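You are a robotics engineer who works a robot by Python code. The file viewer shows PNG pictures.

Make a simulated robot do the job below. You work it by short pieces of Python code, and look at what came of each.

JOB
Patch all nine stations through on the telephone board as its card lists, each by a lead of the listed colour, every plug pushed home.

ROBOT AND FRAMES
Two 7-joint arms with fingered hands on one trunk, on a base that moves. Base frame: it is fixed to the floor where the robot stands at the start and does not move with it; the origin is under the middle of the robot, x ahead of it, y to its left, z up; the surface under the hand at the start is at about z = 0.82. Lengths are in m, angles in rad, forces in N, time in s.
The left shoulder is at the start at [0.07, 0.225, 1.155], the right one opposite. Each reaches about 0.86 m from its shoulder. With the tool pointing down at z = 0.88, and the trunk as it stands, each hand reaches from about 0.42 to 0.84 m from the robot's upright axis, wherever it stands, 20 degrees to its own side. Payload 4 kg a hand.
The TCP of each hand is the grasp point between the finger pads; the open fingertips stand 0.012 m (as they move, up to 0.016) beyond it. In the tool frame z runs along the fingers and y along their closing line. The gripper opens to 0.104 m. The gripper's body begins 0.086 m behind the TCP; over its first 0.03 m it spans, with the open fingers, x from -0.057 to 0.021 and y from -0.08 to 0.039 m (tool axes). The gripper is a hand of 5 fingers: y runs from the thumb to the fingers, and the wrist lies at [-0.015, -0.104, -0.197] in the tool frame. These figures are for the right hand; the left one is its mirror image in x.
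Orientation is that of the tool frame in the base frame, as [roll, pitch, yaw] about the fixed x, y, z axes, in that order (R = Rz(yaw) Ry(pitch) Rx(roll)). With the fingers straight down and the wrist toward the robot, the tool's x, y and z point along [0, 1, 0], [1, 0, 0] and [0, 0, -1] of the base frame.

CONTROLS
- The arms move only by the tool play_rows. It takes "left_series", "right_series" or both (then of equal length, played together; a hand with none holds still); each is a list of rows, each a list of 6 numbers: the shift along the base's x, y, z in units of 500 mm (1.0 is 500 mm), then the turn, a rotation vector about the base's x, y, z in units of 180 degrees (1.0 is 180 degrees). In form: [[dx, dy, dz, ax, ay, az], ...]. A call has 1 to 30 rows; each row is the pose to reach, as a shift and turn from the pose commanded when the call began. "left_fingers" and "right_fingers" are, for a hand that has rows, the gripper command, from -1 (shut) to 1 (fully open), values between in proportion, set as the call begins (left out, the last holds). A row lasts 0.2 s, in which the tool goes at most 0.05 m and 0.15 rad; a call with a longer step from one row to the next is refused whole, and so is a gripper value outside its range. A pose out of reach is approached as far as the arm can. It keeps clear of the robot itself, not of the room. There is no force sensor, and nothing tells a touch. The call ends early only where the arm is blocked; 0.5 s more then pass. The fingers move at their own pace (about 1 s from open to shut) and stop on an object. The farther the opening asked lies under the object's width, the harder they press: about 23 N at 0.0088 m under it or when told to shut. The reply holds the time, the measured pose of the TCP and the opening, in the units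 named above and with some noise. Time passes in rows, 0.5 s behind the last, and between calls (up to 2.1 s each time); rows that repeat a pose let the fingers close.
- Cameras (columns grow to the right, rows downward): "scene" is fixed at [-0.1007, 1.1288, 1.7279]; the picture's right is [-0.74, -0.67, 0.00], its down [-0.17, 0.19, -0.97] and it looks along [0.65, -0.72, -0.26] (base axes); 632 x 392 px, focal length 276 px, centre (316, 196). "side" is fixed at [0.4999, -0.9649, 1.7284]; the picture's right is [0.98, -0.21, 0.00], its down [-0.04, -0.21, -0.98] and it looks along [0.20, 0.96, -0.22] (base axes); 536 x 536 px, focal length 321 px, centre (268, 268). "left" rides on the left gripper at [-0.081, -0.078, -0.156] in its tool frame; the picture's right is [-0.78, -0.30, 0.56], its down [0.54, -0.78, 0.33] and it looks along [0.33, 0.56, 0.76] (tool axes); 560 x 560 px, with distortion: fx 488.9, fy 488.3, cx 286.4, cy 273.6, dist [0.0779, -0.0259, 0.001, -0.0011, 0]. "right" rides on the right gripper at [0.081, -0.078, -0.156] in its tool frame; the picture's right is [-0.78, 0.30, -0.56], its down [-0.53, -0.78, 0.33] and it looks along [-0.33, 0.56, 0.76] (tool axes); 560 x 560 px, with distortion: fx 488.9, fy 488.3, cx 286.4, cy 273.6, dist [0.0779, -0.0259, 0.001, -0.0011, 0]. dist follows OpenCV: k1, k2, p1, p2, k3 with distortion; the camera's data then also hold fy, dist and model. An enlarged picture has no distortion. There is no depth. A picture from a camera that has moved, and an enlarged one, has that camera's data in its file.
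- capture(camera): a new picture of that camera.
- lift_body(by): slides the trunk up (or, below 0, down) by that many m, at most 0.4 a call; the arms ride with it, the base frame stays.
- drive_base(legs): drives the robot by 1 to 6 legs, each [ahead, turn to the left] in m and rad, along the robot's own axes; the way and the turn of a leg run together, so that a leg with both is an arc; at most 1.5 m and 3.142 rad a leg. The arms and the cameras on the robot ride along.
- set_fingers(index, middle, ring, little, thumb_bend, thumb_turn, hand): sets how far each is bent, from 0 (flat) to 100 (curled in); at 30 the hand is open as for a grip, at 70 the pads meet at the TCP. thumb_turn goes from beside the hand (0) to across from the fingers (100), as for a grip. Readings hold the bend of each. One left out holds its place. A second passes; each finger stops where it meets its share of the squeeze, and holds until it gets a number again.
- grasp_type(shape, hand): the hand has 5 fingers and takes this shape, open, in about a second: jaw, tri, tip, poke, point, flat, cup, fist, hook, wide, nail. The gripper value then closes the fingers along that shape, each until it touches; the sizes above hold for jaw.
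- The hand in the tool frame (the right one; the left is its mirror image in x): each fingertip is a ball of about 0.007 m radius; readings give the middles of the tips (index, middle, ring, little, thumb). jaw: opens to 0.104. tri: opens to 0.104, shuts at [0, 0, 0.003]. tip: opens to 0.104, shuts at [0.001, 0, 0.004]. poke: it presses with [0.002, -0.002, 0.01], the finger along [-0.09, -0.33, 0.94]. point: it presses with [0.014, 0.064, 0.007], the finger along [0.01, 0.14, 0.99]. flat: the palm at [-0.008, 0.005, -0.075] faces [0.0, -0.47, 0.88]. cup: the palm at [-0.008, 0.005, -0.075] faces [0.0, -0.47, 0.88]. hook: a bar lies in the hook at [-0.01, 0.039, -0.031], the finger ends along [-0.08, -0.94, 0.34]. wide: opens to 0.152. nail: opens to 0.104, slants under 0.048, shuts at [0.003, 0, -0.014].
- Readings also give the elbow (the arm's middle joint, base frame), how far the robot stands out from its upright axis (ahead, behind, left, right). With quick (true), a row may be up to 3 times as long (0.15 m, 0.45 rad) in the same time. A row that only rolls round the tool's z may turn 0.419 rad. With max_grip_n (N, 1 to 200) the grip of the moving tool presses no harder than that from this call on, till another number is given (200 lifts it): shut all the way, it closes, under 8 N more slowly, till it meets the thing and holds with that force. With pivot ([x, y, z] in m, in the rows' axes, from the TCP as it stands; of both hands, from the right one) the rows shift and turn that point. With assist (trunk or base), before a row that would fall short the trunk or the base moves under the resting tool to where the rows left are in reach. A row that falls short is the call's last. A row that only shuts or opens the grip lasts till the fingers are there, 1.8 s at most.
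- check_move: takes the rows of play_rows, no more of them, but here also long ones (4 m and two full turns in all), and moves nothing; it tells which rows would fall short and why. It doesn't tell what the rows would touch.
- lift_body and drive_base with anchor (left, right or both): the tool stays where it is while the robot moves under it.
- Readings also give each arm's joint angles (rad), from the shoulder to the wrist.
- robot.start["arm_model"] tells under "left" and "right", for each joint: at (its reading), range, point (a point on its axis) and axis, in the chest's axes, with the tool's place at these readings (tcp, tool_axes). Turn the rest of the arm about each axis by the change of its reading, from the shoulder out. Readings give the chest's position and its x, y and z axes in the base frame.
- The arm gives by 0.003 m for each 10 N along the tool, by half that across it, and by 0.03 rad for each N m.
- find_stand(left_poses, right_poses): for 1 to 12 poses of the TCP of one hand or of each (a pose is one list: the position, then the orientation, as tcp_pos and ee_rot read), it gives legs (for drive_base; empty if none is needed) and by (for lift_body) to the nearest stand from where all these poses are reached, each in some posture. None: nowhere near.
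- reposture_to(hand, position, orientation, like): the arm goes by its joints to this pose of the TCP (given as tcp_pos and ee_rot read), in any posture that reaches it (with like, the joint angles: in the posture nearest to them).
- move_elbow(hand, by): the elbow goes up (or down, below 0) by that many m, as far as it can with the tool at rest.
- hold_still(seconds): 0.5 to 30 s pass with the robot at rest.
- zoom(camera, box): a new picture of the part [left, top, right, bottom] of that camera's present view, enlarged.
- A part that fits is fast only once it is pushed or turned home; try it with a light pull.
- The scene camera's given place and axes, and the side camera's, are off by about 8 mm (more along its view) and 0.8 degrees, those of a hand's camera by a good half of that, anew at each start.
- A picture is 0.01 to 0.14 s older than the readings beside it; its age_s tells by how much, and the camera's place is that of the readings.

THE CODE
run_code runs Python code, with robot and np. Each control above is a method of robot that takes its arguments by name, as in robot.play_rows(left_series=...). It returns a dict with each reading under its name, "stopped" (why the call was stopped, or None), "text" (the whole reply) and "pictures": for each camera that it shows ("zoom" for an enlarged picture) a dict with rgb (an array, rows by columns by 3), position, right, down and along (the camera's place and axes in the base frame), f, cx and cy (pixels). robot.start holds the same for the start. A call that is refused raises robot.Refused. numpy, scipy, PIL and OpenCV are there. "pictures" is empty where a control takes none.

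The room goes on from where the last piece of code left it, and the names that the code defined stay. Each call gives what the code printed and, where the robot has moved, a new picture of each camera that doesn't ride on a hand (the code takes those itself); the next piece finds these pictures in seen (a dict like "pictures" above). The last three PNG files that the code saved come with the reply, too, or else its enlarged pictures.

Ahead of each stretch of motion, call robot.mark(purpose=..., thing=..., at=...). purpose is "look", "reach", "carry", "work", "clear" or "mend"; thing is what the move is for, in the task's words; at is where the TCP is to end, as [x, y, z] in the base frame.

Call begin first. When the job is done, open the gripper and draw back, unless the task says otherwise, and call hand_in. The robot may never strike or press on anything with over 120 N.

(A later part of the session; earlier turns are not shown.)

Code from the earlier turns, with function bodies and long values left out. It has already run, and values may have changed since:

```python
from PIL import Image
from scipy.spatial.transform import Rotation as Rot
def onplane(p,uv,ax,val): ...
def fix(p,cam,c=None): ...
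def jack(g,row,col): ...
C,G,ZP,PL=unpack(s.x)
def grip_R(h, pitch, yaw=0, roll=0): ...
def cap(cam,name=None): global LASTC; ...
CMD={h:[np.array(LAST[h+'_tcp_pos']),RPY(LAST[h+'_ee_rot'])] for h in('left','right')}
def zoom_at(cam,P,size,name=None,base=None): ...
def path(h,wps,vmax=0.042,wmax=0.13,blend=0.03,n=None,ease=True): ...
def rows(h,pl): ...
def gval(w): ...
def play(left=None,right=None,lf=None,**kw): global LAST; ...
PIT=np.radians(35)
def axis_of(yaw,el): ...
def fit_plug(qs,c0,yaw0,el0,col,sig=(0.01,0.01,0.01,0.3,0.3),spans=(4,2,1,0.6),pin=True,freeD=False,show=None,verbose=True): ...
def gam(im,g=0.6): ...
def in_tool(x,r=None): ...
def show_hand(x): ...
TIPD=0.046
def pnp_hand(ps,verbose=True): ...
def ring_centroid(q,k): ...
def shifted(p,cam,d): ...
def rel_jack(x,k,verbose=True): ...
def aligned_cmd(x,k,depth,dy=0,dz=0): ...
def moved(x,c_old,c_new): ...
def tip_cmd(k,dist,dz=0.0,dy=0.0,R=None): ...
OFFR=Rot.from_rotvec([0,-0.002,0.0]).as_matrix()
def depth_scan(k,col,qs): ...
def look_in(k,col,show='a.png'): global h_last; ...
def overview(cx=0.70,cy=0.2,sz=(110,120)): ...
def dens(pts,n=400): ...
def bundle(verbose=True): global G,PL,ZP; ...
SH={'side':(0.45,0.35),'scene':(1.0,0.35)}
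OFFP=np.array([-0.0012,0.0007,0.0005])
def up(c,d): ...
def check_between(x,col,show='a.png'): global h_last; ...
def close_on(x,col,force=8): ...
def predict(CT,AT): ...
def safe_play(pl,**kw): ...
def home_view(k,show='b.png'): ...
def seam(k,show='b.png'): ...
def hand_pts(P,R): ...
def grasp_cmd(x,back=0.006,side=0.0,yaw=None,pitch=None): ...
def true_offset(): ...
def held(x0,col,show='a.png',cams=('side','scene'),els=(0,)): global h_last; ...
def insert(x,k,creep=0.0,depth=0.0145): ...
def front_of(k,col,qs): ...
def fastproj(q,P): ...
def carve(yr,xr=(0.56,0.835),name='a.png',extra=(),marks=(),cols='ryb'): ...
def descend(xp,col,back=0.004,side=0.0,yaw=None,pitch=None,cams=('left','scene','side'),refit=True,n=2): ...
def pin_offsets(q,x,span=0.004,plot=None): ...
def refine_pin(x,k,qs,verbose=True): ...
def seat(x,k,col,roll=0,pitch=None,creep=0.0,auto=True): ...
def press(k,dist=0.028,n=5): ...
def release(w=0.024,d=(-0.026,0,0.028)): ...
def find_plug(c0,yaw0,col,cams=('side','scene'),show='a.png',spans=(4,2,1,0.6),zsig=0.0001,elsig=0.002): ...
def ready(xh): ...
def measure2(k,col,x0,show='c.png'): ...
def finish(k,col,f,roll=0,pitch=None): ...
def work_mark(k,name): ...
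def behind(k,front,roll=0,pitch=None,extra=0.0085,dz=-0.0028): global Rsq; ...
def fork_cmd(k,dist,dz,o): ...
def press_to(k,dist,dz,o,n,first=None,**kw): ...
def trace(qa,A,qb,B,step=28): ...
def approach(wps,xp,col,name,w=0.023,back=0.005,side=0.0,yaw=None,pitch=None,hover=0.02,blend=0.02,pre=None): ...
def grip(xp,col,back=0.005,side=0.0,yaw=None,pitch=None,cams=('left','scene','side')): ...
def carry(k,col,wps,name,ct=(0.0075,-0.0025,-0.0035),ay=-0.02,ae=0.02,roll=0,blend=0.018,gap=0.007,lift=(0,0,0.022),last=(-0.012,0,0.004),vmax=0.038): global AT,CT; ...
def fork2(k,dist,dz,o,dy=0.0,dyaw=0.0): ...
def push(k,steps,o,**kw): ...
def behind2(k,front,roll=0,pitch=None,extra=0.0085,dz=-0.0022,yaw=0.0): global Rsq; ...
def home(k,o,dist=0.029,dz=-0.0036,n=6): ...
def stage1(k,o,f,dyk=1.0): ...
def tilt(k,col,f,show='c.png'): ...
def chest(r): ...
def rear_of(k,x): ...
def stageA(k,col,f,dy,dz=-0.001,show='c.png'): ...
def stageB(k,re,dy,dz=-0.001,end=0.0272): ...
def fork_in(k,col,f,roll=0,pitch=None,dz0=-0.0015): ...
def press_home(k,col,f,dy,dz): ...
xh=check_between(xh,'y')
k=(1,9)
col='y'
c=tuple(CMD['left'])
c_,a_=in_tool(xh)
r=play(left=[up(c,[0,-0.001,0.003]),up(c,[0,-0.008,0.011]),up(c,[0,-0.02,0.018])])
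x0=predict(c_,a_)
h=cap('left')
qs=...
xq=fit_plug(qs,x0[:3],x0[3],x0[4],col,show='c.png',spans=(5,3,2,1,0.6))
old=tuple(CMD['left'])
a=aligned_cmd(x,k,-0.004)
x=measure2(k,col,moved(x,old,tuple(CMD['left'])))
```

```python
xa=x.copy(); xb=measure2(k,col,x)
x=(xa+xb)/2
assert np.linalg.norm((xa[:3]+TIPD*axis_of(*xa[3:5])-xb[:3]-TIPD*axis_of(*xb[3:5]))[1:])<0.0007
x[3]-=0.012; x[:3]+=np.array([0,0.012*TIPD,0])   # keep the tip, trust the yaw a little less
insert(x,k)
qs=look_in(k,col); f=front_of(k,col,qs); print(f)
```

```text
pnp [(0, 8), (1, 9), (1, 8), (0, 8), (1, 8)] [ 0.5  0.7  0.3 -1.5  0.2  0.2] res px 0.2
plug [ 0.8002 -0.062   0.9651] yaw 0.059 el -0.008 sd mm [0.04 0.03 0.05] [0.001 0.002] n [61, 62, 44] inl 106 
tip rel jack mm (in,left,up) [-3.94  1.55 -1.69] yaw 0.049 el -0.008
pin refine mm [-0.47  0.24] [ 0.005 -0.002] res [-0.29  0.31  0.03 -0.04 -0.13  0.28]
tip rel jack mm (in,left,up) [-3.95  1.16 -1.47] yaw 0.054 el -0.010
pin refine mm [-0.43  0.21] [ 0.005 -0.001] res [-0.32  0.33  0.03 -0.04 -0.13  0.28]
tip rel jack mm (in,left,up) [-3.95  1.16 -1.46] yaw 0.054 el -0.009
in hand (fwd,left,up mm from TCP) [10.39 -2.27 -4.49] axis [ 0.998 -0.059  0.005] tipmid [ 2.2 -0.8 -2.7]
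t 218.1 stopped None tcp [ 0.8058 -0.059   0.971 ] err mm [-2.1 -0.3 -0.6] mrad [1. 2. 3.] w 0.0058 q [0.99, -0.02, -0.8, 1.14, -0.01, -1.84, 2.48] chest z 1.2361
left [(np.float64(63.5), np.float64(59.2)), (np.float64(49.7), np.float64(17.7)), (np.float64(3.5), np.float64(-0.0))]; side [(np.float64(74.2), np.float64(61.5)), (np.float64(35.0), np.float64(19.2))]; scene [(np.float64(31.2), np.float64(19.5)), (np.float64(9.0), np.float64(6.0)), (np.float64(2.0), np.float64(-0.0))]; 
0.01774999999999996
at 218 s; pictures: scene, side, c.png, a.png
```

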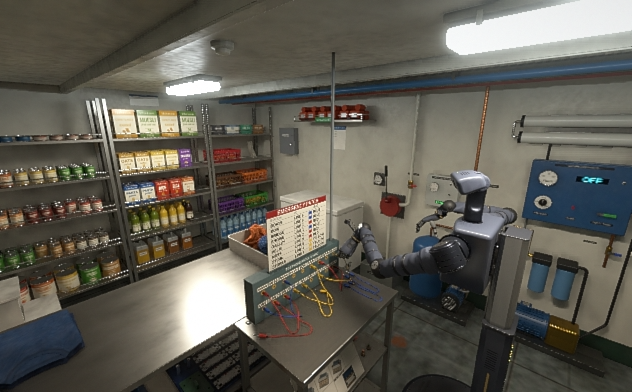

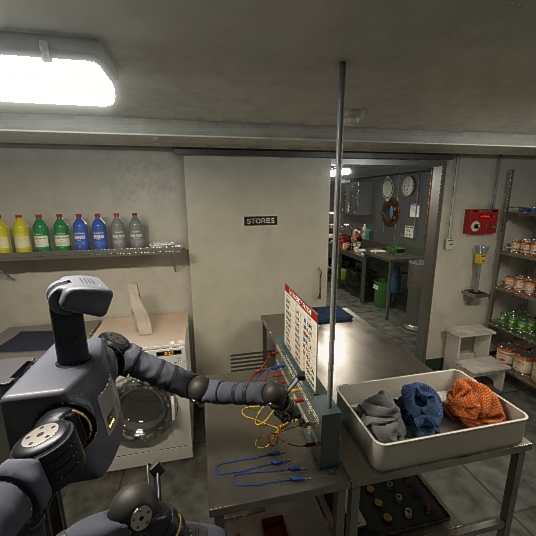

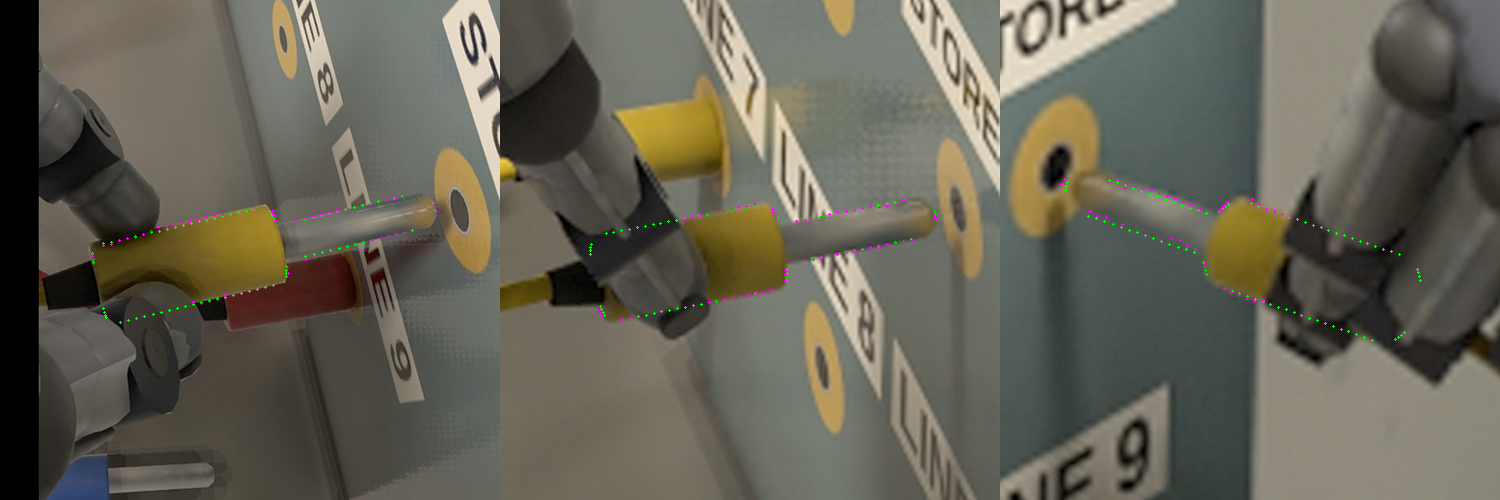

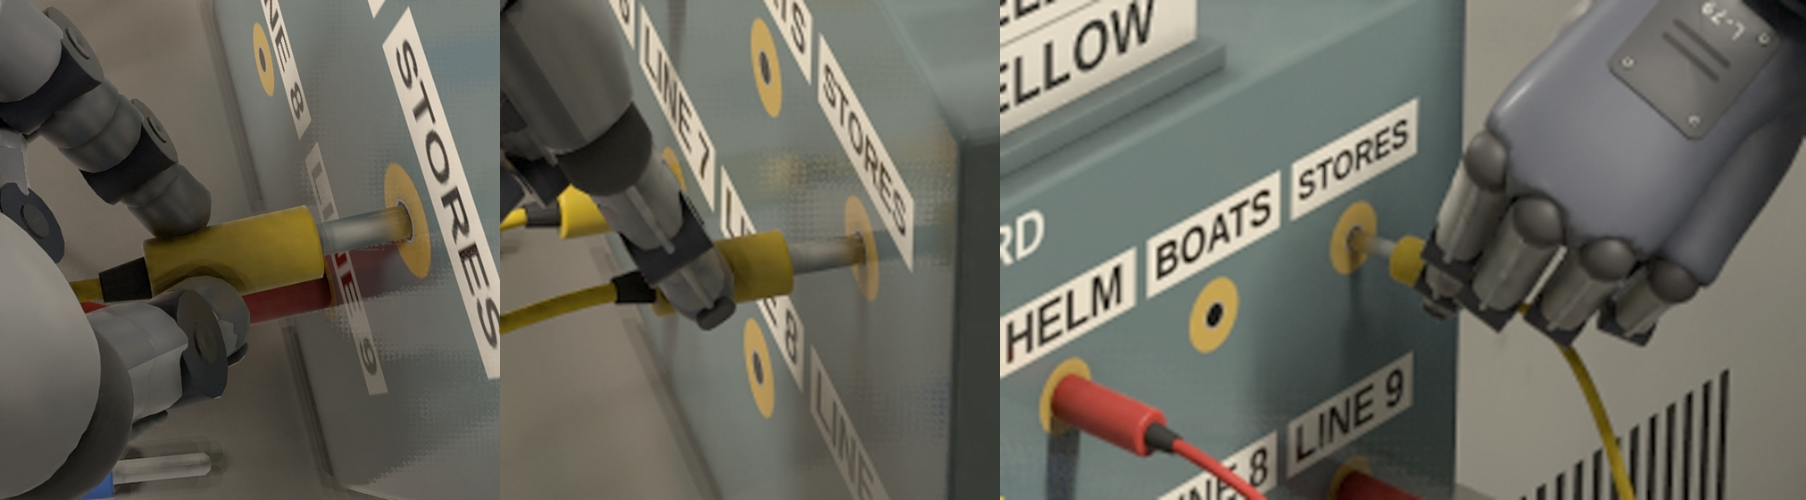

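```python
def seat3(k,col,f,roll=0,pitch=None,dz0=-0.0036):
    o,mid=behind2(k,f,roll=roll,pitch=pitch,dz=dz0)
    xt=tilt(k,col,f+0.0005); re=rear_of(k,xt); rel=mid-re
    print('fork rel plug rear mm',np.round(rel*1000,1))
    if not(abs(rel[1])<0.0033 and -0.0052<rel[2]<-0.0012 and rel[0]<-0.0055 and abs(re[0]+f+0.032)<0.003): print('CHECK'); return re,mid,False
    s=np.clip((9-k[1])/7,0,1)
    dy=float(np.clip(-0.55*mid[1]+0.2*re[1]-0.0018*s+0.003*np.sin(roll),-0.004,0.001)); dz=float(np.clip(dz0-0.6*(mid[2]+0.002),-0.0035,-0.0008))
    print('dy,dz',round(dy*1000,1),round(dz*1000,1)); globals()['DYZ']=(dy,dz)
    re,ok=press_home(k,col,-re[0]-0.032,dy,dz); return re,mid,ok
re,mid,ok=seat3(k,col,f,roll=-0.25)
oa,ob=overview(0.72,0.04,(90,100))
```

```text
t 220.0 stopped None tcp [ 0.7887 -0.0597  0.9645] err mm [-1.9  1.  -0.1] mrad [ 1. -2.  3.] w 0.0166 q [0.92, 0.04, -0.82, 1.29, -0.02, -1.85, 2.45] chest z 1.2361
pnp [(0, 8), (1, 8), (1, 9), (1, 9)] [ 0.6  0.5  1.8 -1.1  0.3 -0.3] res px 0.2
offset [-3.   1.1 -0.1] OFFP [-1.2  0.7  0.5] true tip mid [-60.7  -0.6  -4.6]
pnp [(0, 8), (1, 9), (1, 8), (0, 8), (1, 8)] [ 0.5  0.5  1.5 -1.2  0.3 -0.3] res px 0.3
plug [ 0.8159 -0.0607  0.9652] yaw -0.006 el 0.031 sd mm [0.04 0.04 0.04] [0.002 0.002] n [60, 79, 61] inl 135 
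tip rel jack mm (in,left,up) [11.77 -0.25  0.21] yaw -0.016 el 0.031
rear [-50.2    0.75  -1.7 ]; front [-18.22   0.23  -0.72]; mouth [ 0.02 -0.06 -0.16]; 
fork rel plug rear mm [-10.5  -1.3  -2.9]
dy,dz -0.3 -2.1
t 221.7 stopped None tcp [ 0.7992 -0.0591  0.9621] err mm [-5.1  1.8 -4.1] mrad [3. 8. 3.] w 0.0001 q [0.94, 0.02, -0.81, 1.22, -0.01, -1.82, 2.44] chest z 1.2352
defl [-3.9  1.1 -4.6] tips [[-46.7, 4.4, -6.9], [-53.3, -5.3, -6.0]]
pnp [(0, 8), (1, 9), (1, 8), (0, 8), (1, 8)] [ 0.1 -0.9  0.1 -1.5  0.3 -1.5] res px 0.3
plug [ 0.8231 -0.0611  0.9676] yaw 0.006 el -0.025 sd mm [0.04 0.02 0.03] [0.001 0.002] n [60, 80, 60] inl 129 
tip rel jack mm (in,left,up) [18.99 -0.14 -0.04] yaw -0.004 el -0.025
rear [-43.     0.08   1.51]; front [-11.01  -0.03   0.72]; mouth [ 0.67 -0.07  0.42]; 
fork over plug mm -8.0 ok False
at 222 s; pictures: scene, side, c.png, a.png, b.png
```

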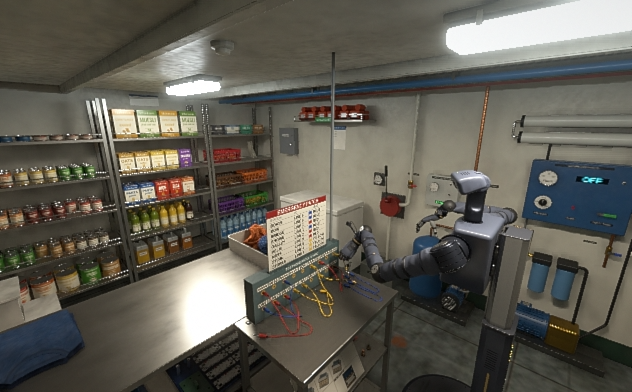

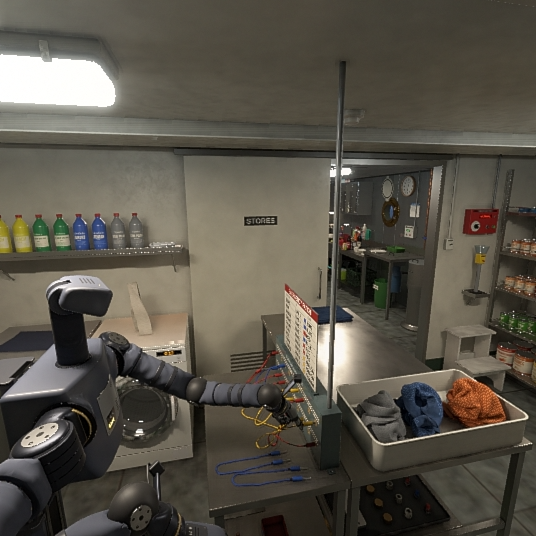

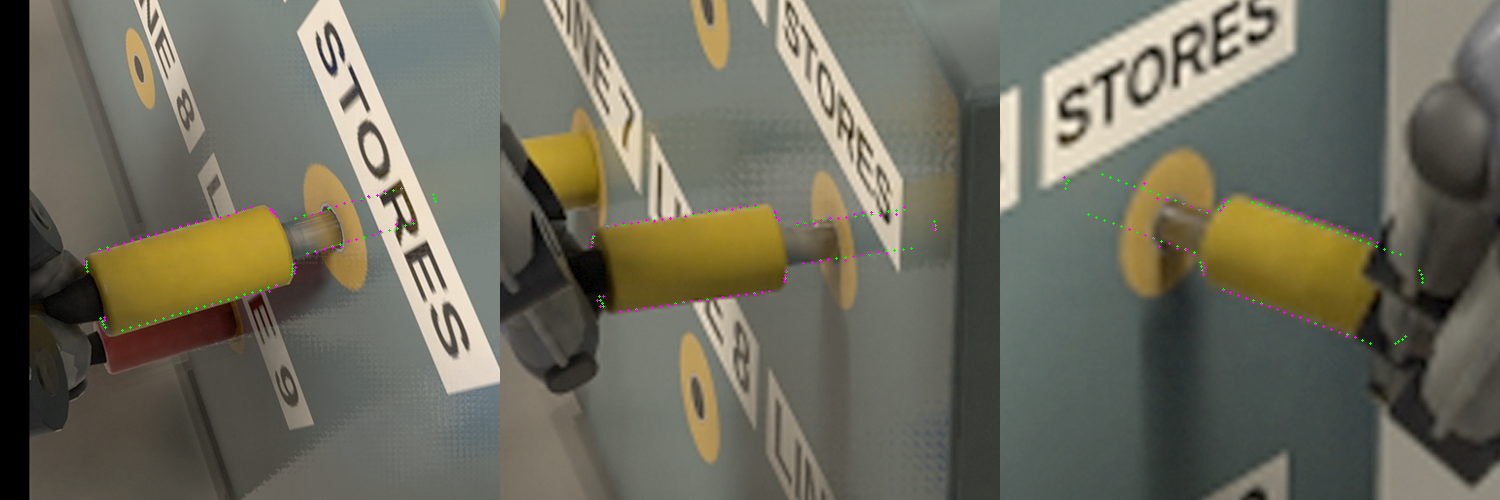

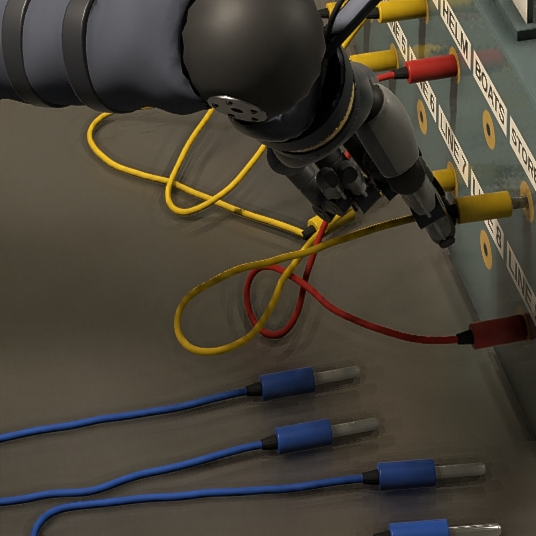

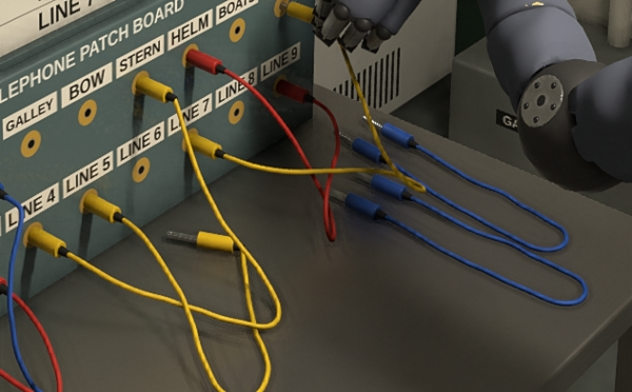

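```python
r=push(k,[(0.043,-0.0044,-0.0003,0),(0.037,-0.0046,-0.0004,0),(0.0315,-0.0046,-0.0004,0)],OFFP); seam(k,'c.png'); home_view(k,'b.png')
```

```text
t 222.8 stopped None tcp [ 0.8078 -0.0581  0.96  ] err mm [-9.5  2.8 -3.6] mrad [ 5. 11.  7.] w 0.0001 q [0.96, 0.0, -0.8, 1.16, -0.01, -1.78, 2.44] chest z 1.235
defl [-8.3  2.1 -4.1] tips [[-39.4, 2.7, -7.5], [-47.5, 1.9, -8.7]]
px/mm 16.4
at 223 s; pictures: scene, side, c.png, b.png
```

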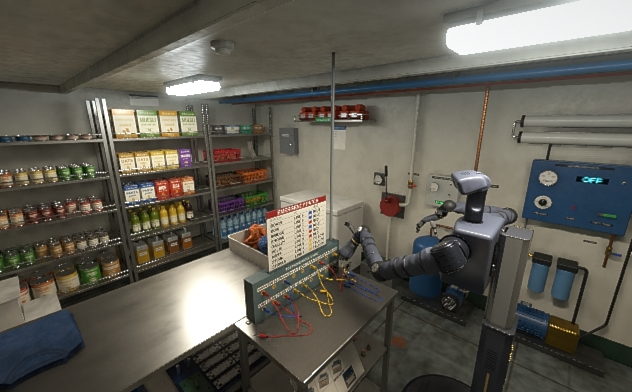

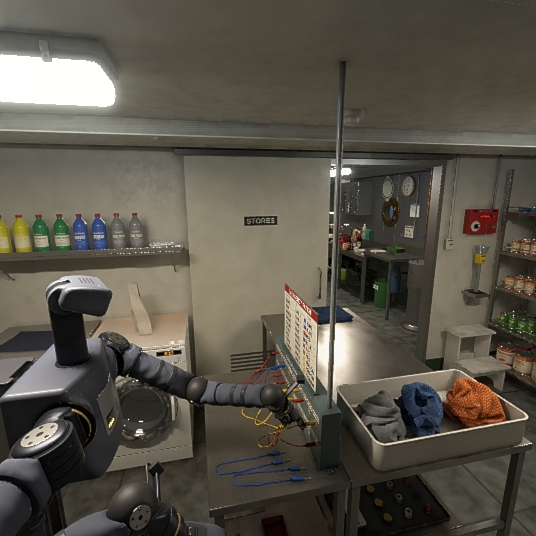

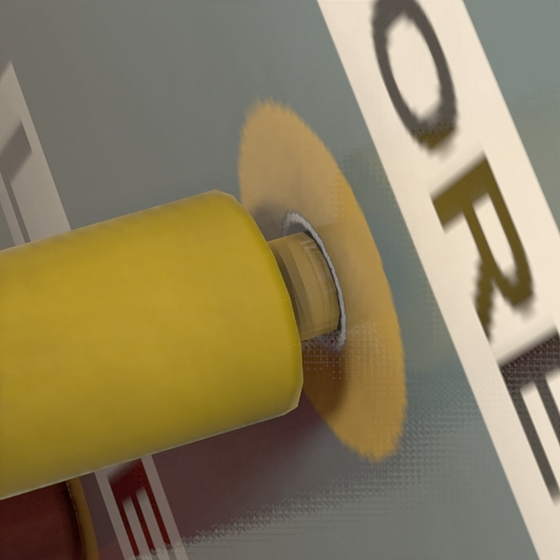

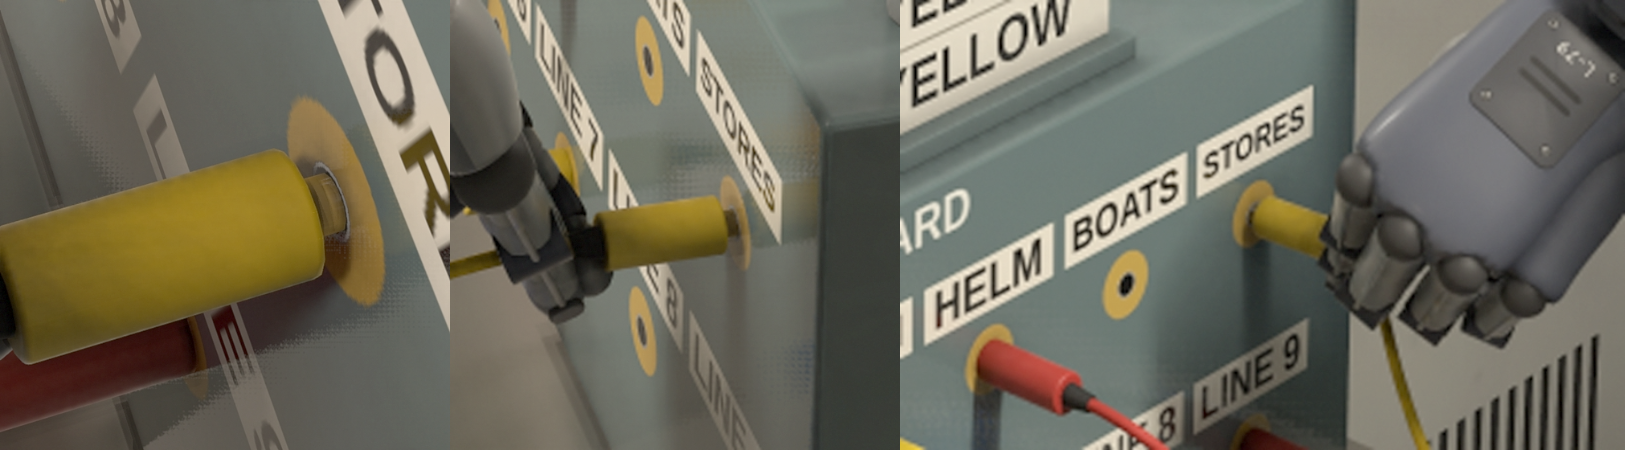

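```python
r=push(k,[(0.0285,-0.0048,-0.0006,0),(0.0258,-0.0048,-0.0006,0)],OFFP); seam(k,'c.png'); home_view(k,'b.png')
```

```text
t 223.6 stopped None tcp [ 0.8115 -0.058   0.9584] err mm [-11.5   3.   -5. ] mrad [ 3. 15.  7.] w 0.0001 q [0.97, -0.01, -0.8, 1.12, -0.01, -1.76, 2.43] chest z 1.2348
defl [-10.3   2.3  -5.5] tips [[-35.7, 2.8, -9.1], [-43.8, 2.0, -10.3]]
px/mm 16.5
at 224 s; pictures: scene, side, c.png, b.png
```

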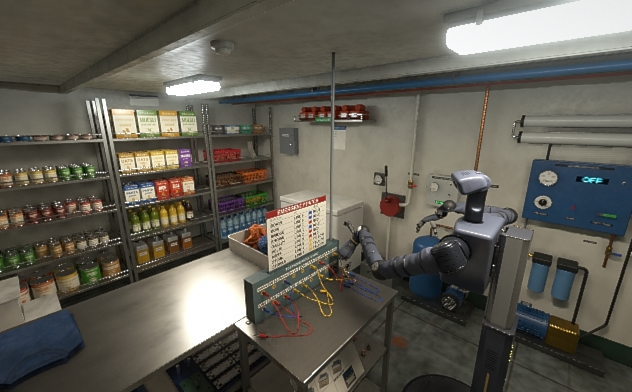

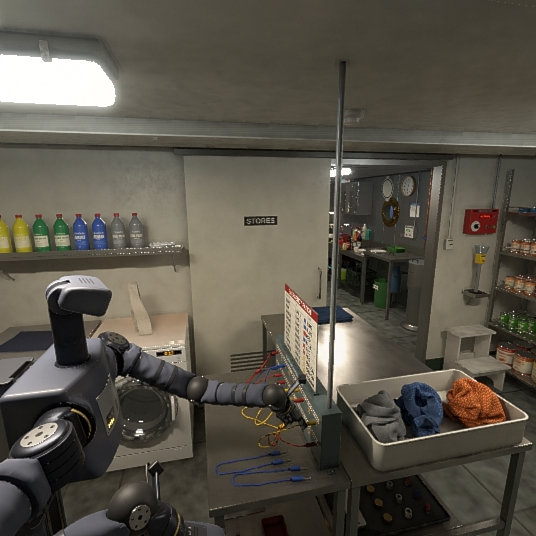

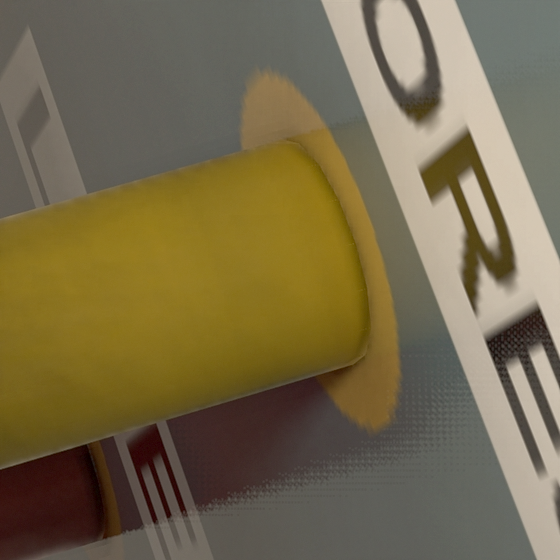

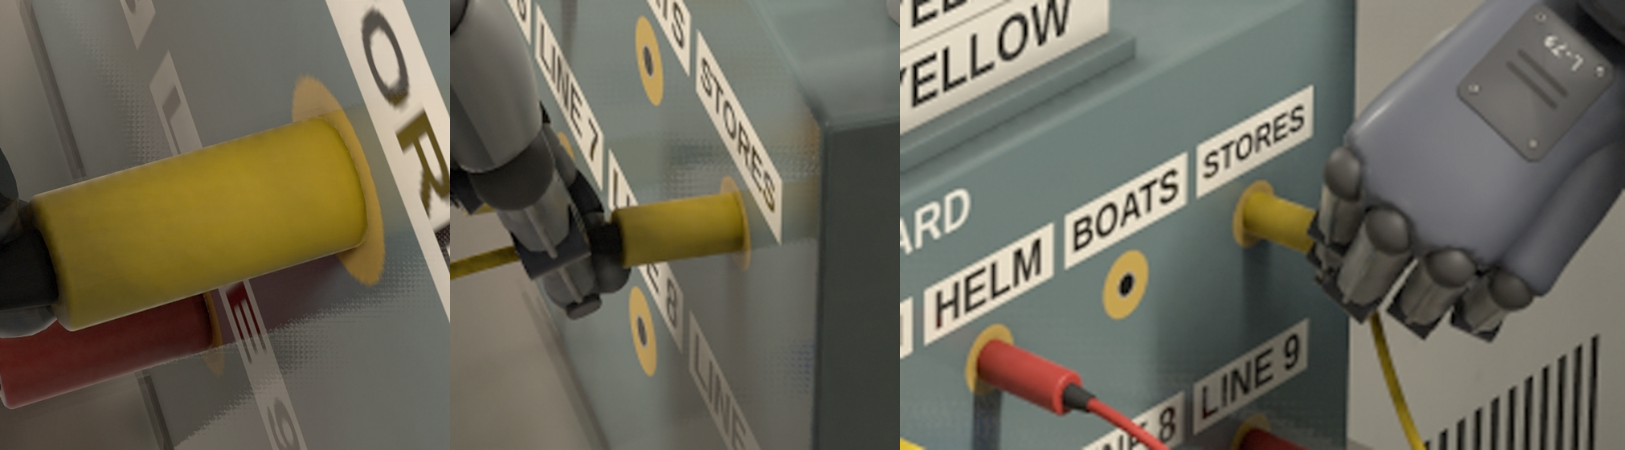

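```python
oa,ob=overview(0.72,0.0,(85,70))
```

```text
at 224 s; pictures: a.png, b.png
```

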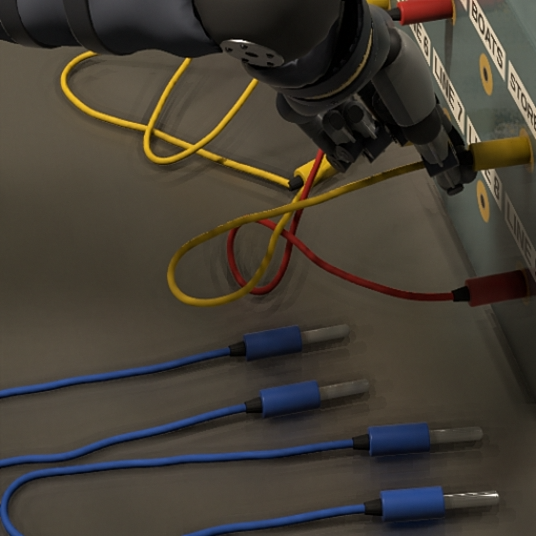

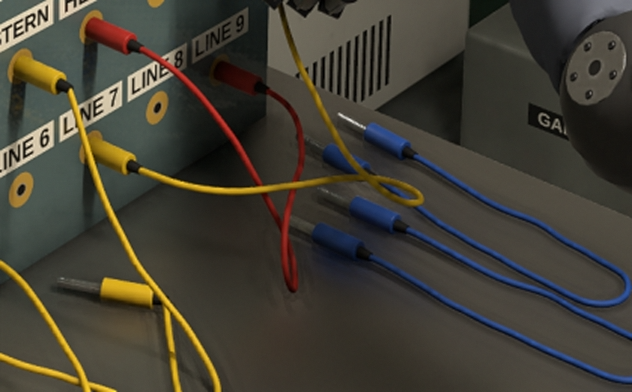

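```python
qa=shifted(oa,'side',SH['side']); qb=shifted(ob,'scene',SH['scene'])
np.set_printoptions(precision=3)
print('T9->L7'); print(trace(qa,[(422,165),(380,178),(340,191),(300,205),(260,215),(225,227),(190,245),(172,265),(172,285),(188,300),(215,301),(243,292),(263,268),(275,237),(292,208),(308,188)],qb,[(280,5),(292,45),(308,85),(328,125),(352,163),(378,188),(400,200),(416,203),(421,197),(410,188),(385,181),(350,178),(310,183),(270,189),(235,191),(205,189)],step=22))
print('T7->L9'); print(trace(qa,[(321,152),(308,185),(296,220),(285,255),(275,282),(260,291),(242,283),(231,260),(233,232),(250,220),(275,226),(300,248),(330,268),(380,287),(420,296),(452,296)],qb,[(200,98),(225,130),(250,168),(272,208),(284,245),(287,280),(293,291),(294,275),(287,250),(285,222),(292,195),(301,160),(300,130),(292,110),(280,98),(268,90)],step=28))
np.set_printoptions(precision=4)
XB=[find_plug(onplane(qa,u,2,ZP),-0.05,'b',show=None) for u in [(273,343),(290,398),(399,439),(413,503)]]
```

```text
T9->L7
[[ 0.793 -0.049  0.956  0.003]
 [ 0.782 -0.041  0.949  0.   ]
 [ 0.769 -0.034  0.94   0.   ]
 [ 0.756 -0.026  0.931  0.   ]
 [ 0.743 -0.02   0.922  0.   ]
 [ 0.729 -0.014  0.914  0.   ]
 [ 0.715 -0.008  0.907  0.   ]
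 [ 0.701 -0.003  0.901  0.   ]
 [ 0.687 -0.     0.895  0.   ]
 [ 0.673 -0.002  0.889  0.   ]
 [ 0.661 -0.008  0.884  0.   ]
 [ 0.661 -0.023  0.879  0.001]
 [ 0.672 -0.032  0.878  0.   ]
 [ 0.688 -0.031  0.876  0.   ]
 [ 0.703 -0.024  0.876  0.   ]
 [ 0.715 -0.01   0.877  0.   ]
 [ 0.725  0.008  0.878  0.   ]
 [ 0.737  0.025  0.878  0.   ]
 [ 0.751  0.041  0.877  0.   ]]
T7->L9
[[ 0.759  0.037  0.905  0.   ]
 [ 0.751  0.032  0.889  0.   ]
 [ 0.743  0.028  0.873  0.   ]
 [ 0.735  0.024  0.856  0.   ]
 [ 0.73   0.023  0.836  0.   ]
 [ 0.715  0.034  0.821  0.   ]
 [ 0.706  0.044  0.833  0.   ]
 [ 0.708  0.047  0.853  0.   ]
 [ 0.723  0.029  0.871  0.   ]
 [ 0.734  0.006  0.874  0.   ]
 [ 0.745 -0.012  0.874  0.   ]
 [ 0.757 -0.03   0.877  0.   ]
 [ 0.771 -0.045  0.88   0.   ]
 [ 0.787 -0.055  0.881  0.   ]
 [ 0.804 -0.061  0.881  0.   ]]
plug [ 0.717  -0.0168  0.8287] yaw 0.011 el -0.004 sd mm [0.04 0.04 0.03] [0.002 0.002] n [65, 61] inl 116 
plug [ 0.7174 -0.0573  0.8289] yaw 0.005 el -0.007 sd mm [0.04 0.04 0.03] [0.002 0.002] n [77, 76] inl 110 
plug [ 0.7686 -0.0962  0.829 ] yaw -0.116 el -0.006 sd mm [0.07 0.04 0.04] [0.002 0.002] n [81, 60] inl 106 
plug [ 0.764  -0.1367  0.8291] yaw -0.122 el -0.008 sd mm [0.05 0.03 0.03] [0.003 0.003] n [84, 66] inl 99
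at 224 s; pictures: 1281_zoom.png, 1282_zoom.png, 1283_zoom.png
```

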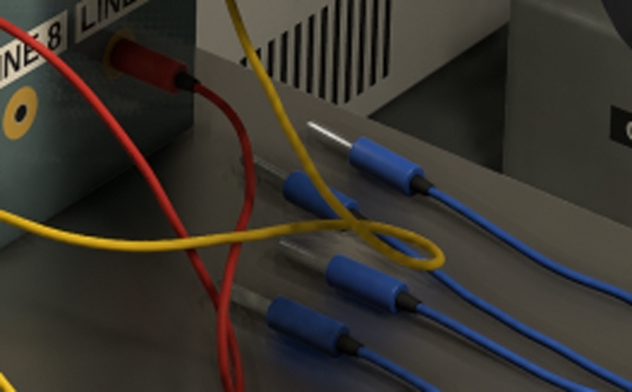

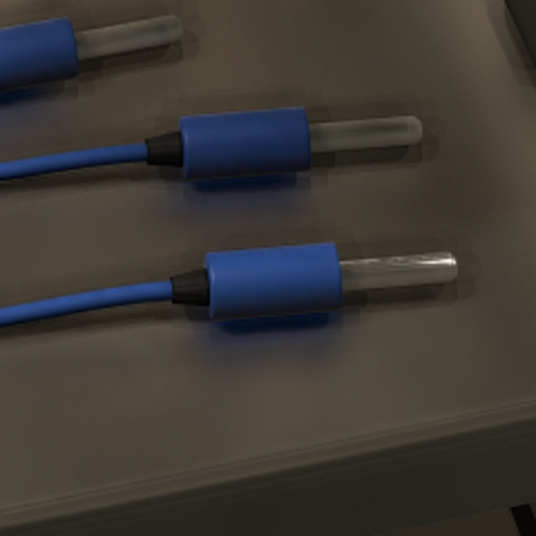

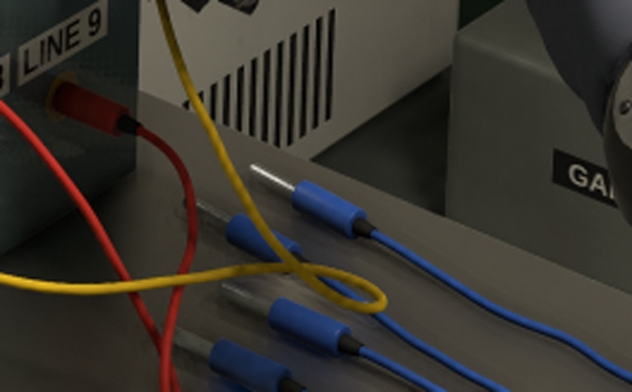

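```python
print([j['range'] for j in robot.start['arm_model']['left']['joints']] if 'joints' in robot.start['arm_model']['left'] else robot.start['arm_model']['left'])
for i,xq in enumerate(XB):
    g=grasp_cmd(xq,yaw=xq[3]+0.02)
    pl=path('left',[up(CMD['left'],[-0.04,0,0.02]),up(g,[-0.01,-0.05,0.13]),up(g,[0,-0.045,0.02]),up(g,[0,0,0.02]),g,up(g,[-0.01,-0.05,0.03]),up(g,[-0.01,-0.05,0.13])])
    print(i,len(pl),robot.check_move(left_series=rows('left',pl))['text'].split('\n')[0])
for kk in [(0,8),(1,8),(0,6),(1,5)]:
  for roll in (0,-0.12):
    R=OFFR.T@grip_R('left',PIT,G[3],roll); pl=path('left',[up(CMD['left'],[-0.04,0,0.02]),tip_cmd(kk,0.11,dz=0.06,R=R),tip_cmd(kk,0.06,R=R),tip_cmd(kk,0.027,R=R)])
    print(kk,roll,robot.check_move(left_series=rows('left',pl))['text'].split('\n')[0])
```

```text
{'at': [-0.37909, 1.06221, 0.7861, 2.37103, 1.18229, -1.55491, 0.39654], 'range': [[-1.15192, 2.96706], [-0.40143, 2.56563], [-2.56563, 2.56563], [0.03491, 2.51327], [-2.86234, 2.86234], [-2.00713, 2.00713], [-3.00197, 3.00197]], 'point': [[0.0698, 0.1548, 0.0001], [0.0698, 0.2248, 0.0001], [0.052, 0.3113, -0.0447], [0.0281, 0.52, -0.1429], [0.1123, 0.4987, -0.0909], [0.2695, 0.4172, 0.0235], [0.3026, 0.4172, -0.0205]], 'axis': [[0.0, -1.0, -0.0002], [0.929, 0.0001, -0.37], [0.1802, -0.8735, 0.4523], [0.4291, -0.3439, -0.8352], [-0.7458, 0.3868, -0.5424], [-0.309, -0.9222, -0.2327], [-0.602, 0.0003, 0.7985]], 'slides': [False, False, False, False, False, False, False], 'tcp': [0.3739, 0.4021, -0.1738], 'tool_axes': [[0.0007, 1.0, 0.0002], [1.0, -0.0007, 0.0002], [0.0002, 0.0002, -1.0]]}
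0 13 every row is in reach
1 13 left hand would fall short: row 12, 13 (row 12: the arm would meet the robot's body; short by 0.005 m and 0.0 rad; the last pose is in reach with the trunk moved by 0.05 m; with assist the robot looks for a place from which the rows are in reach)
2 13 every row is in reach
3 14 every row is in reach
(0, 8) 0 every row is in reach
(0, 8) -0.12 every row is in reach
(1, 8) 0 every row is in reach
(1, 8) -0.12 every row is in reach
(0, 6) 0 every row is in reach
(0, 6) -0.12 every row is in reach
(1, 5) 0 every row is in reach
(1, 5) -0.12 every row is in reach
at 224 s; pictures: scene, side
```

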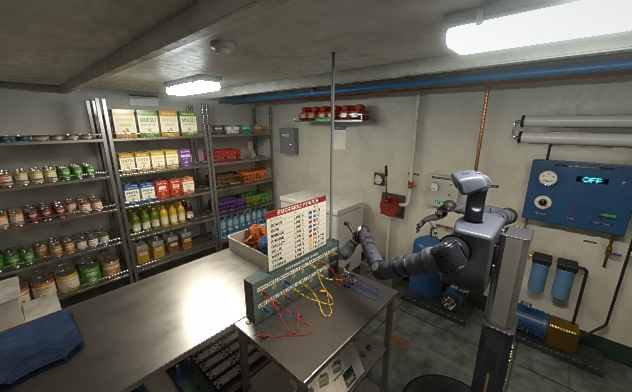

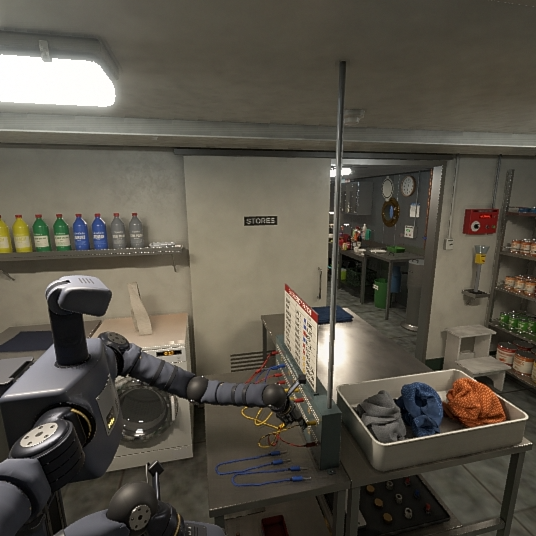

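```python
def release2(w=0.022,d=(-0.03,0,0.026)):
    c=tuple(CMD['left']); d=np.array(d); robot.mark(purpose='clear',thing='seated plug',at=(c[0]+d).tolist())
    return play(left=[up(c,[-0.009,0,-0.001]),up(c,[-0.016,0,0.001]),up(c,[d[0]*0.8,d[1]*0.5,d[2]*0.5]),up(c,d)],lf=gval(w))
release2(0.023,d=(-0.034,-0.004,0.026))
xp=XB[0]; g=grasp_cmd(xp,back=0.005,yaw=0.02); Rc=CMD['left'][1]
Rm=Rot.from_matrix([Rc,g[1]]).mean().as_matrix()
robot.mark(purpose='reach',thing='blue plug for LINE 8',at=g[0].tolist())
r=safe_play(path('left',[(np.array([0.745,-0.082,0.975]),Rc),(np.array([0.718,-0.078,0.915]),Rm),up(g,[0,-0.058,0.028])],blend=0.015,vmax=0.04))
oa,ob=overview(0.72,0.0,(85,70))
h=cap('left'); Image.fromarray(gam(h['rgb'],0.7)).save('c.png')
```

```text
t 225.0 stopped None tcp [ 0.7893 -0.0625  0.9887] err mm [ 0.3  2.5 -0.7] mrad [ 1. -2.  2.] w 0.0231 q [0.96, 0.03, -0.81, 1.31, -0.0, -1.89, 2.44] chest z 1.2359
t 226.6 stopped None tcp [ 0.7116 -0.0746  0.8575] err mm [ 0.8  0.2 -1. ] mrad [ 0. -2. -2.] w 0.0231 q [0.74, 0.01, -1.07, 1.29, -0.2, -1.91, 2.6] chest z 1.2356
at 227 s; pictures: scene, side, a.png, b.png, c.png
```

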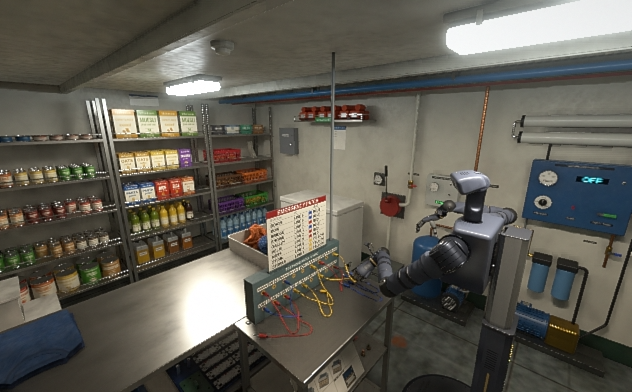

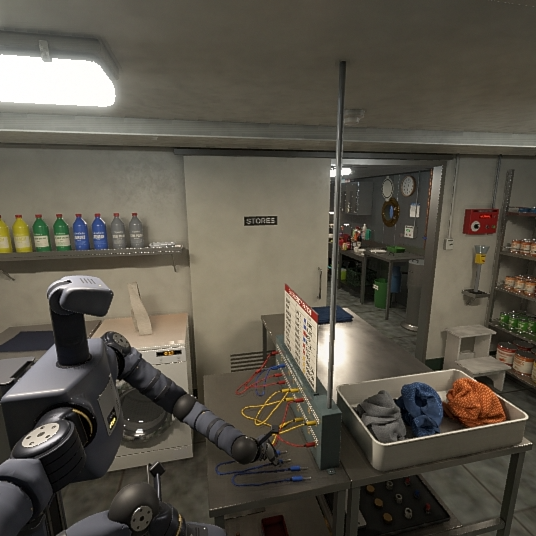

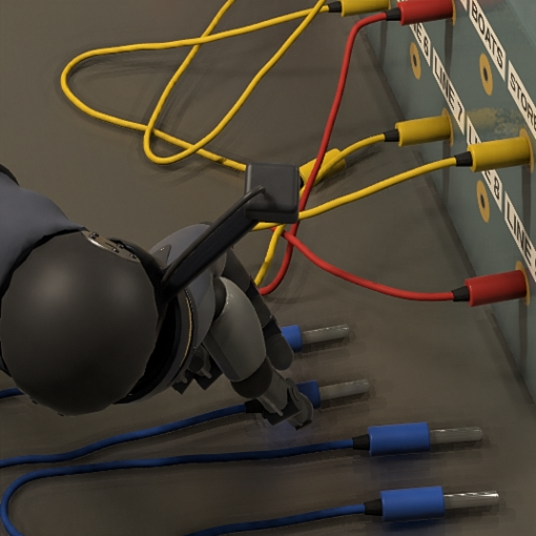

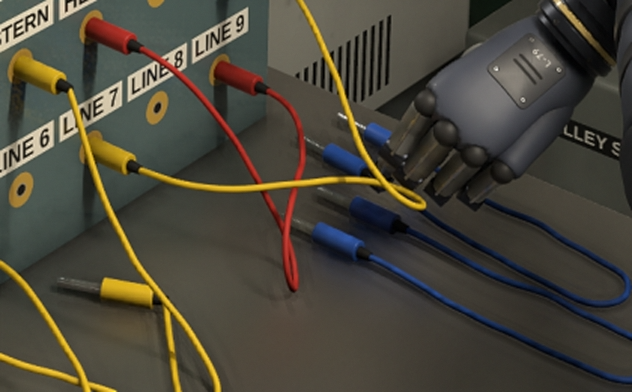

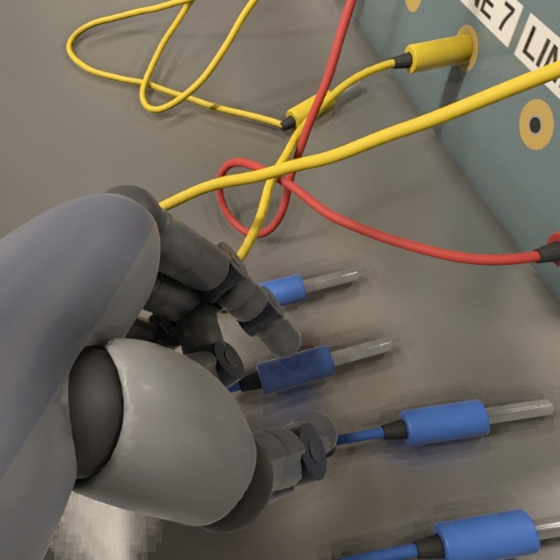

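```python
r=safe_play(path('left',[up(g,[-0.001,-0.045,0.020]),up(g,[0,0,0.019])],blend=0.008,vmax=0.028))
oa,ob=overview(0.72,0.0,(85,70))
xp2=find_plug(xp[:3],xp[3],'b',cams=('left',),show=None)
h=cap('left'); Image.fromarray(gam(h['rgb'],0.7)).save('c.png')
```

```text
t 227.9 stopped None tcp [ 0.7102 -0.0154  0.8495] err mm [-0.6  1.4  0. ] mrad [-3.  2. -1.] w 0.023 q [0.7, 0.17, -1.04, 1.42, -0.18, -1.88, 2.58] chest z 1.2355
plug [ 0.7175 -0.0176  0.8291] yaw 0.003 el -0.000 sd mm [0.03 0.05 0.1 ] [0.002 0.002] n [61] inl 50
at 228 s; pictures: scene, side, a.png, b.png, c.png
```

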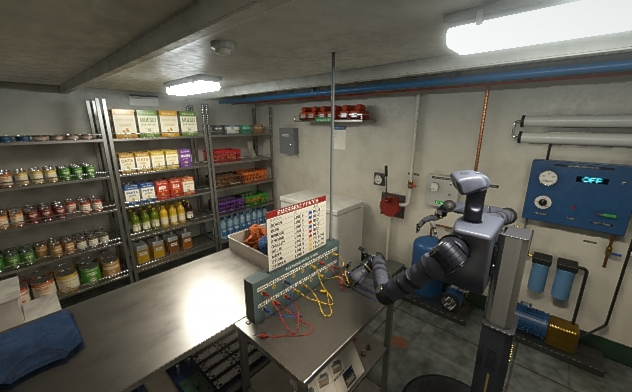

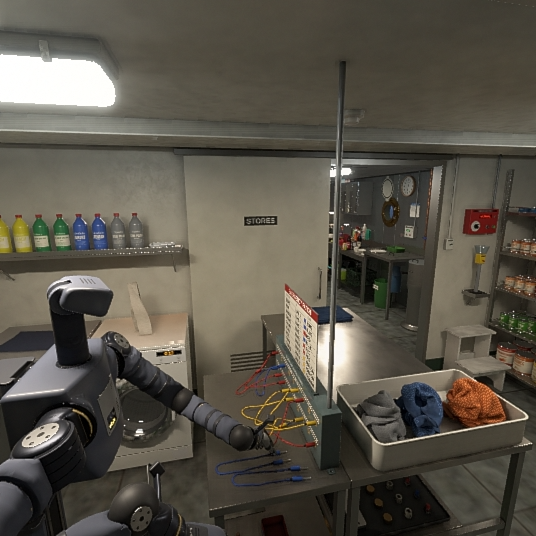

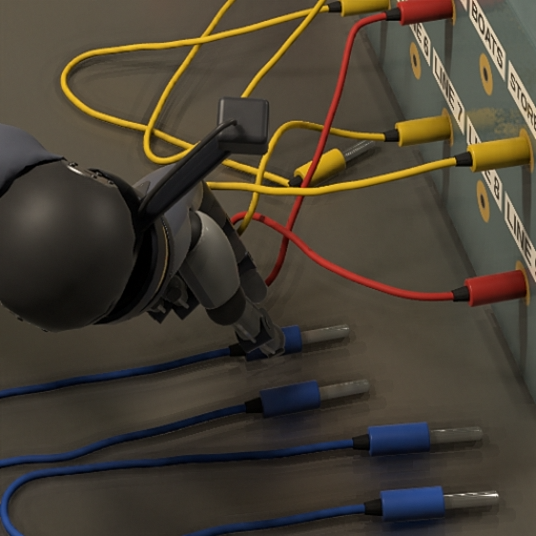

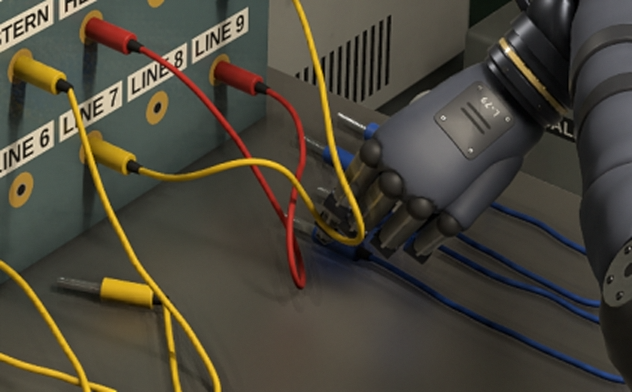

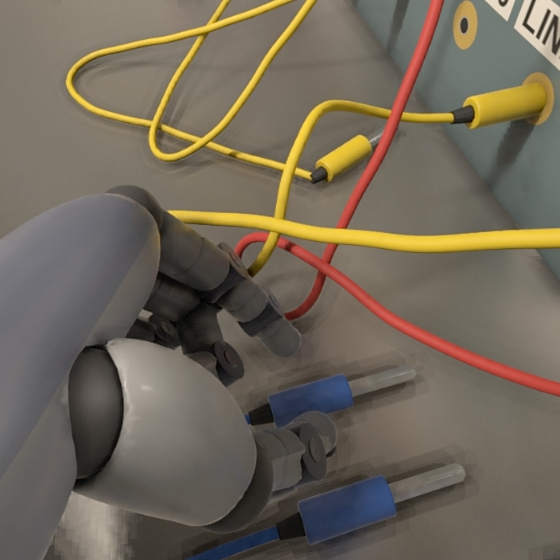

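```python
xp2=(xp+xp2)/2
xp3,xh=descend(xp2,'b',back=0.005,yaw=0.02,refit=False)
if ready(xh): xh=close_on(xp3,'b')
```

```text
pnp [(0, 6), (0, 7)] [ 1.6 -0.8 -0.3 -0.4 -0.4  0.1] res px 0.1
offset [-0.9  2.1  0.3]
t 228.6 stopped None tcp [ 0.7108 -0.0168  0.8331] err mm [0.  1.5 2.2] mrad [-2. -0. -1.] w 0.0232 q [0.68, 0.16, -1.05, 1.38, -0.19, -1.84, 2.6] chest z 1.2355
[[ 0.7127  0.0021  0.8298]
 [ 0.7141 -0.0361  0.8313]]
in hand (fwd,left,up mm from TCP) [ 6.82 -0.09 -3.52] axis [ 1.    -0.002 -0.013] tipmid [ 2.6 -0.3 -2.6]
NOT READY
at 229 s; pictures: scene, side, a.png
```

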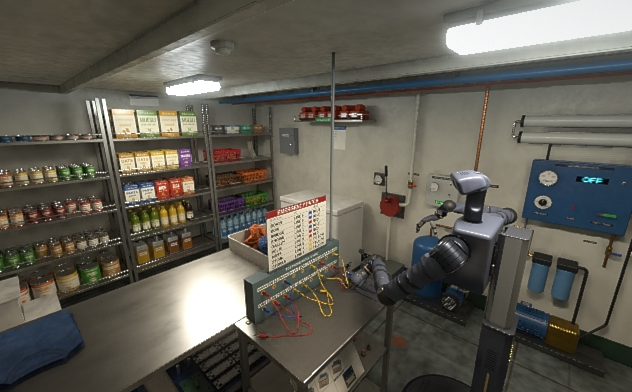

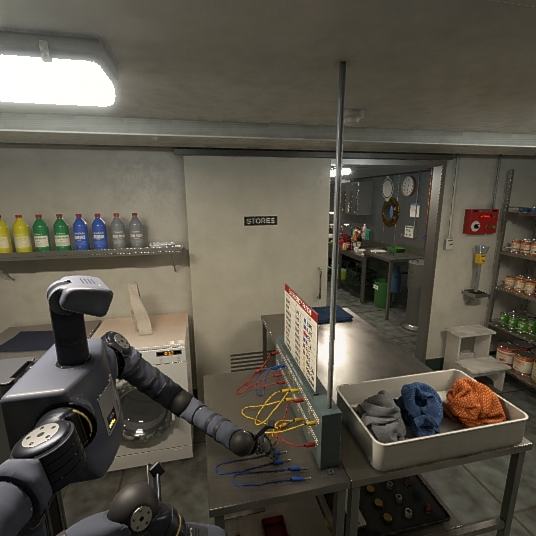

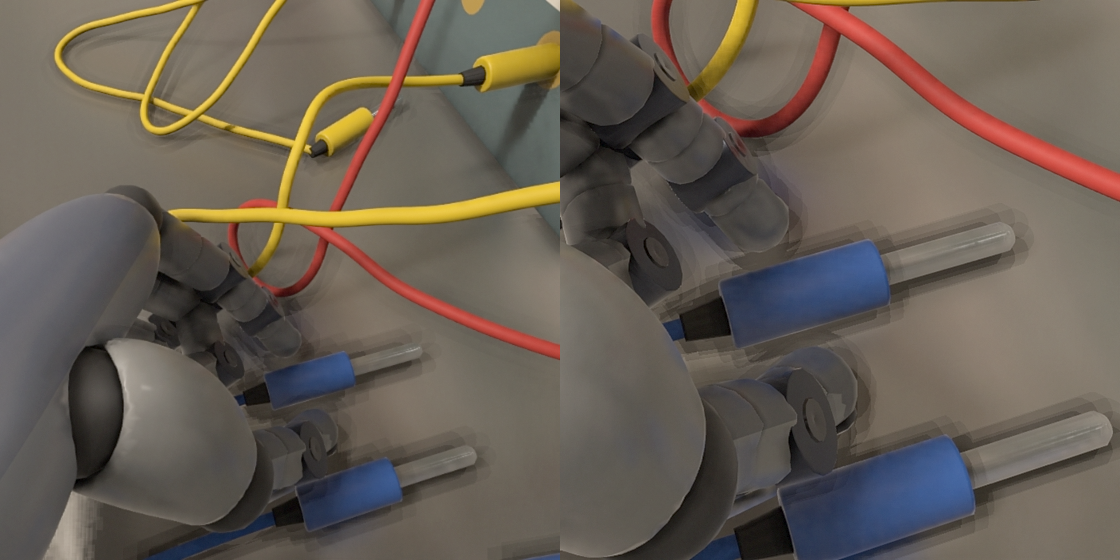

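```python
def sink_close(xh,col,dz=-0.0014,dx=0):
    c=up(CMD['left'],[dx,0,dz]); r=play(left=[c,c,c],lf=-1,max_grip_n=8); print(r['left_fingertips'][0],r['left_fingertips'][4]); return check_between(xh,col)
xh=sink_close(xh,'b')
```

```text
t 229.7 stopped None tcp [ 0.7104 -0.0166  0.8332] err mm [-0.4  1.7  3.7] mrad [-1. -3. -0.] w 0.0059 q [0.68, 0.16, -1.05, 1.38, -0.2, -1.84, 2.6] chest z 1.2365
[-0.0006, 0.01, 0.0047] [-0.0009, -0.0134, 0.003]
in hand (fwd,left,up mm from TCP) [ 8.53 -1.15 -4.63] axis [ 1.    -0.016 -0.015] tipmid [ 2.8 -1.7 -2.7]
at 230 s; pictures: scene, side, a.png
```

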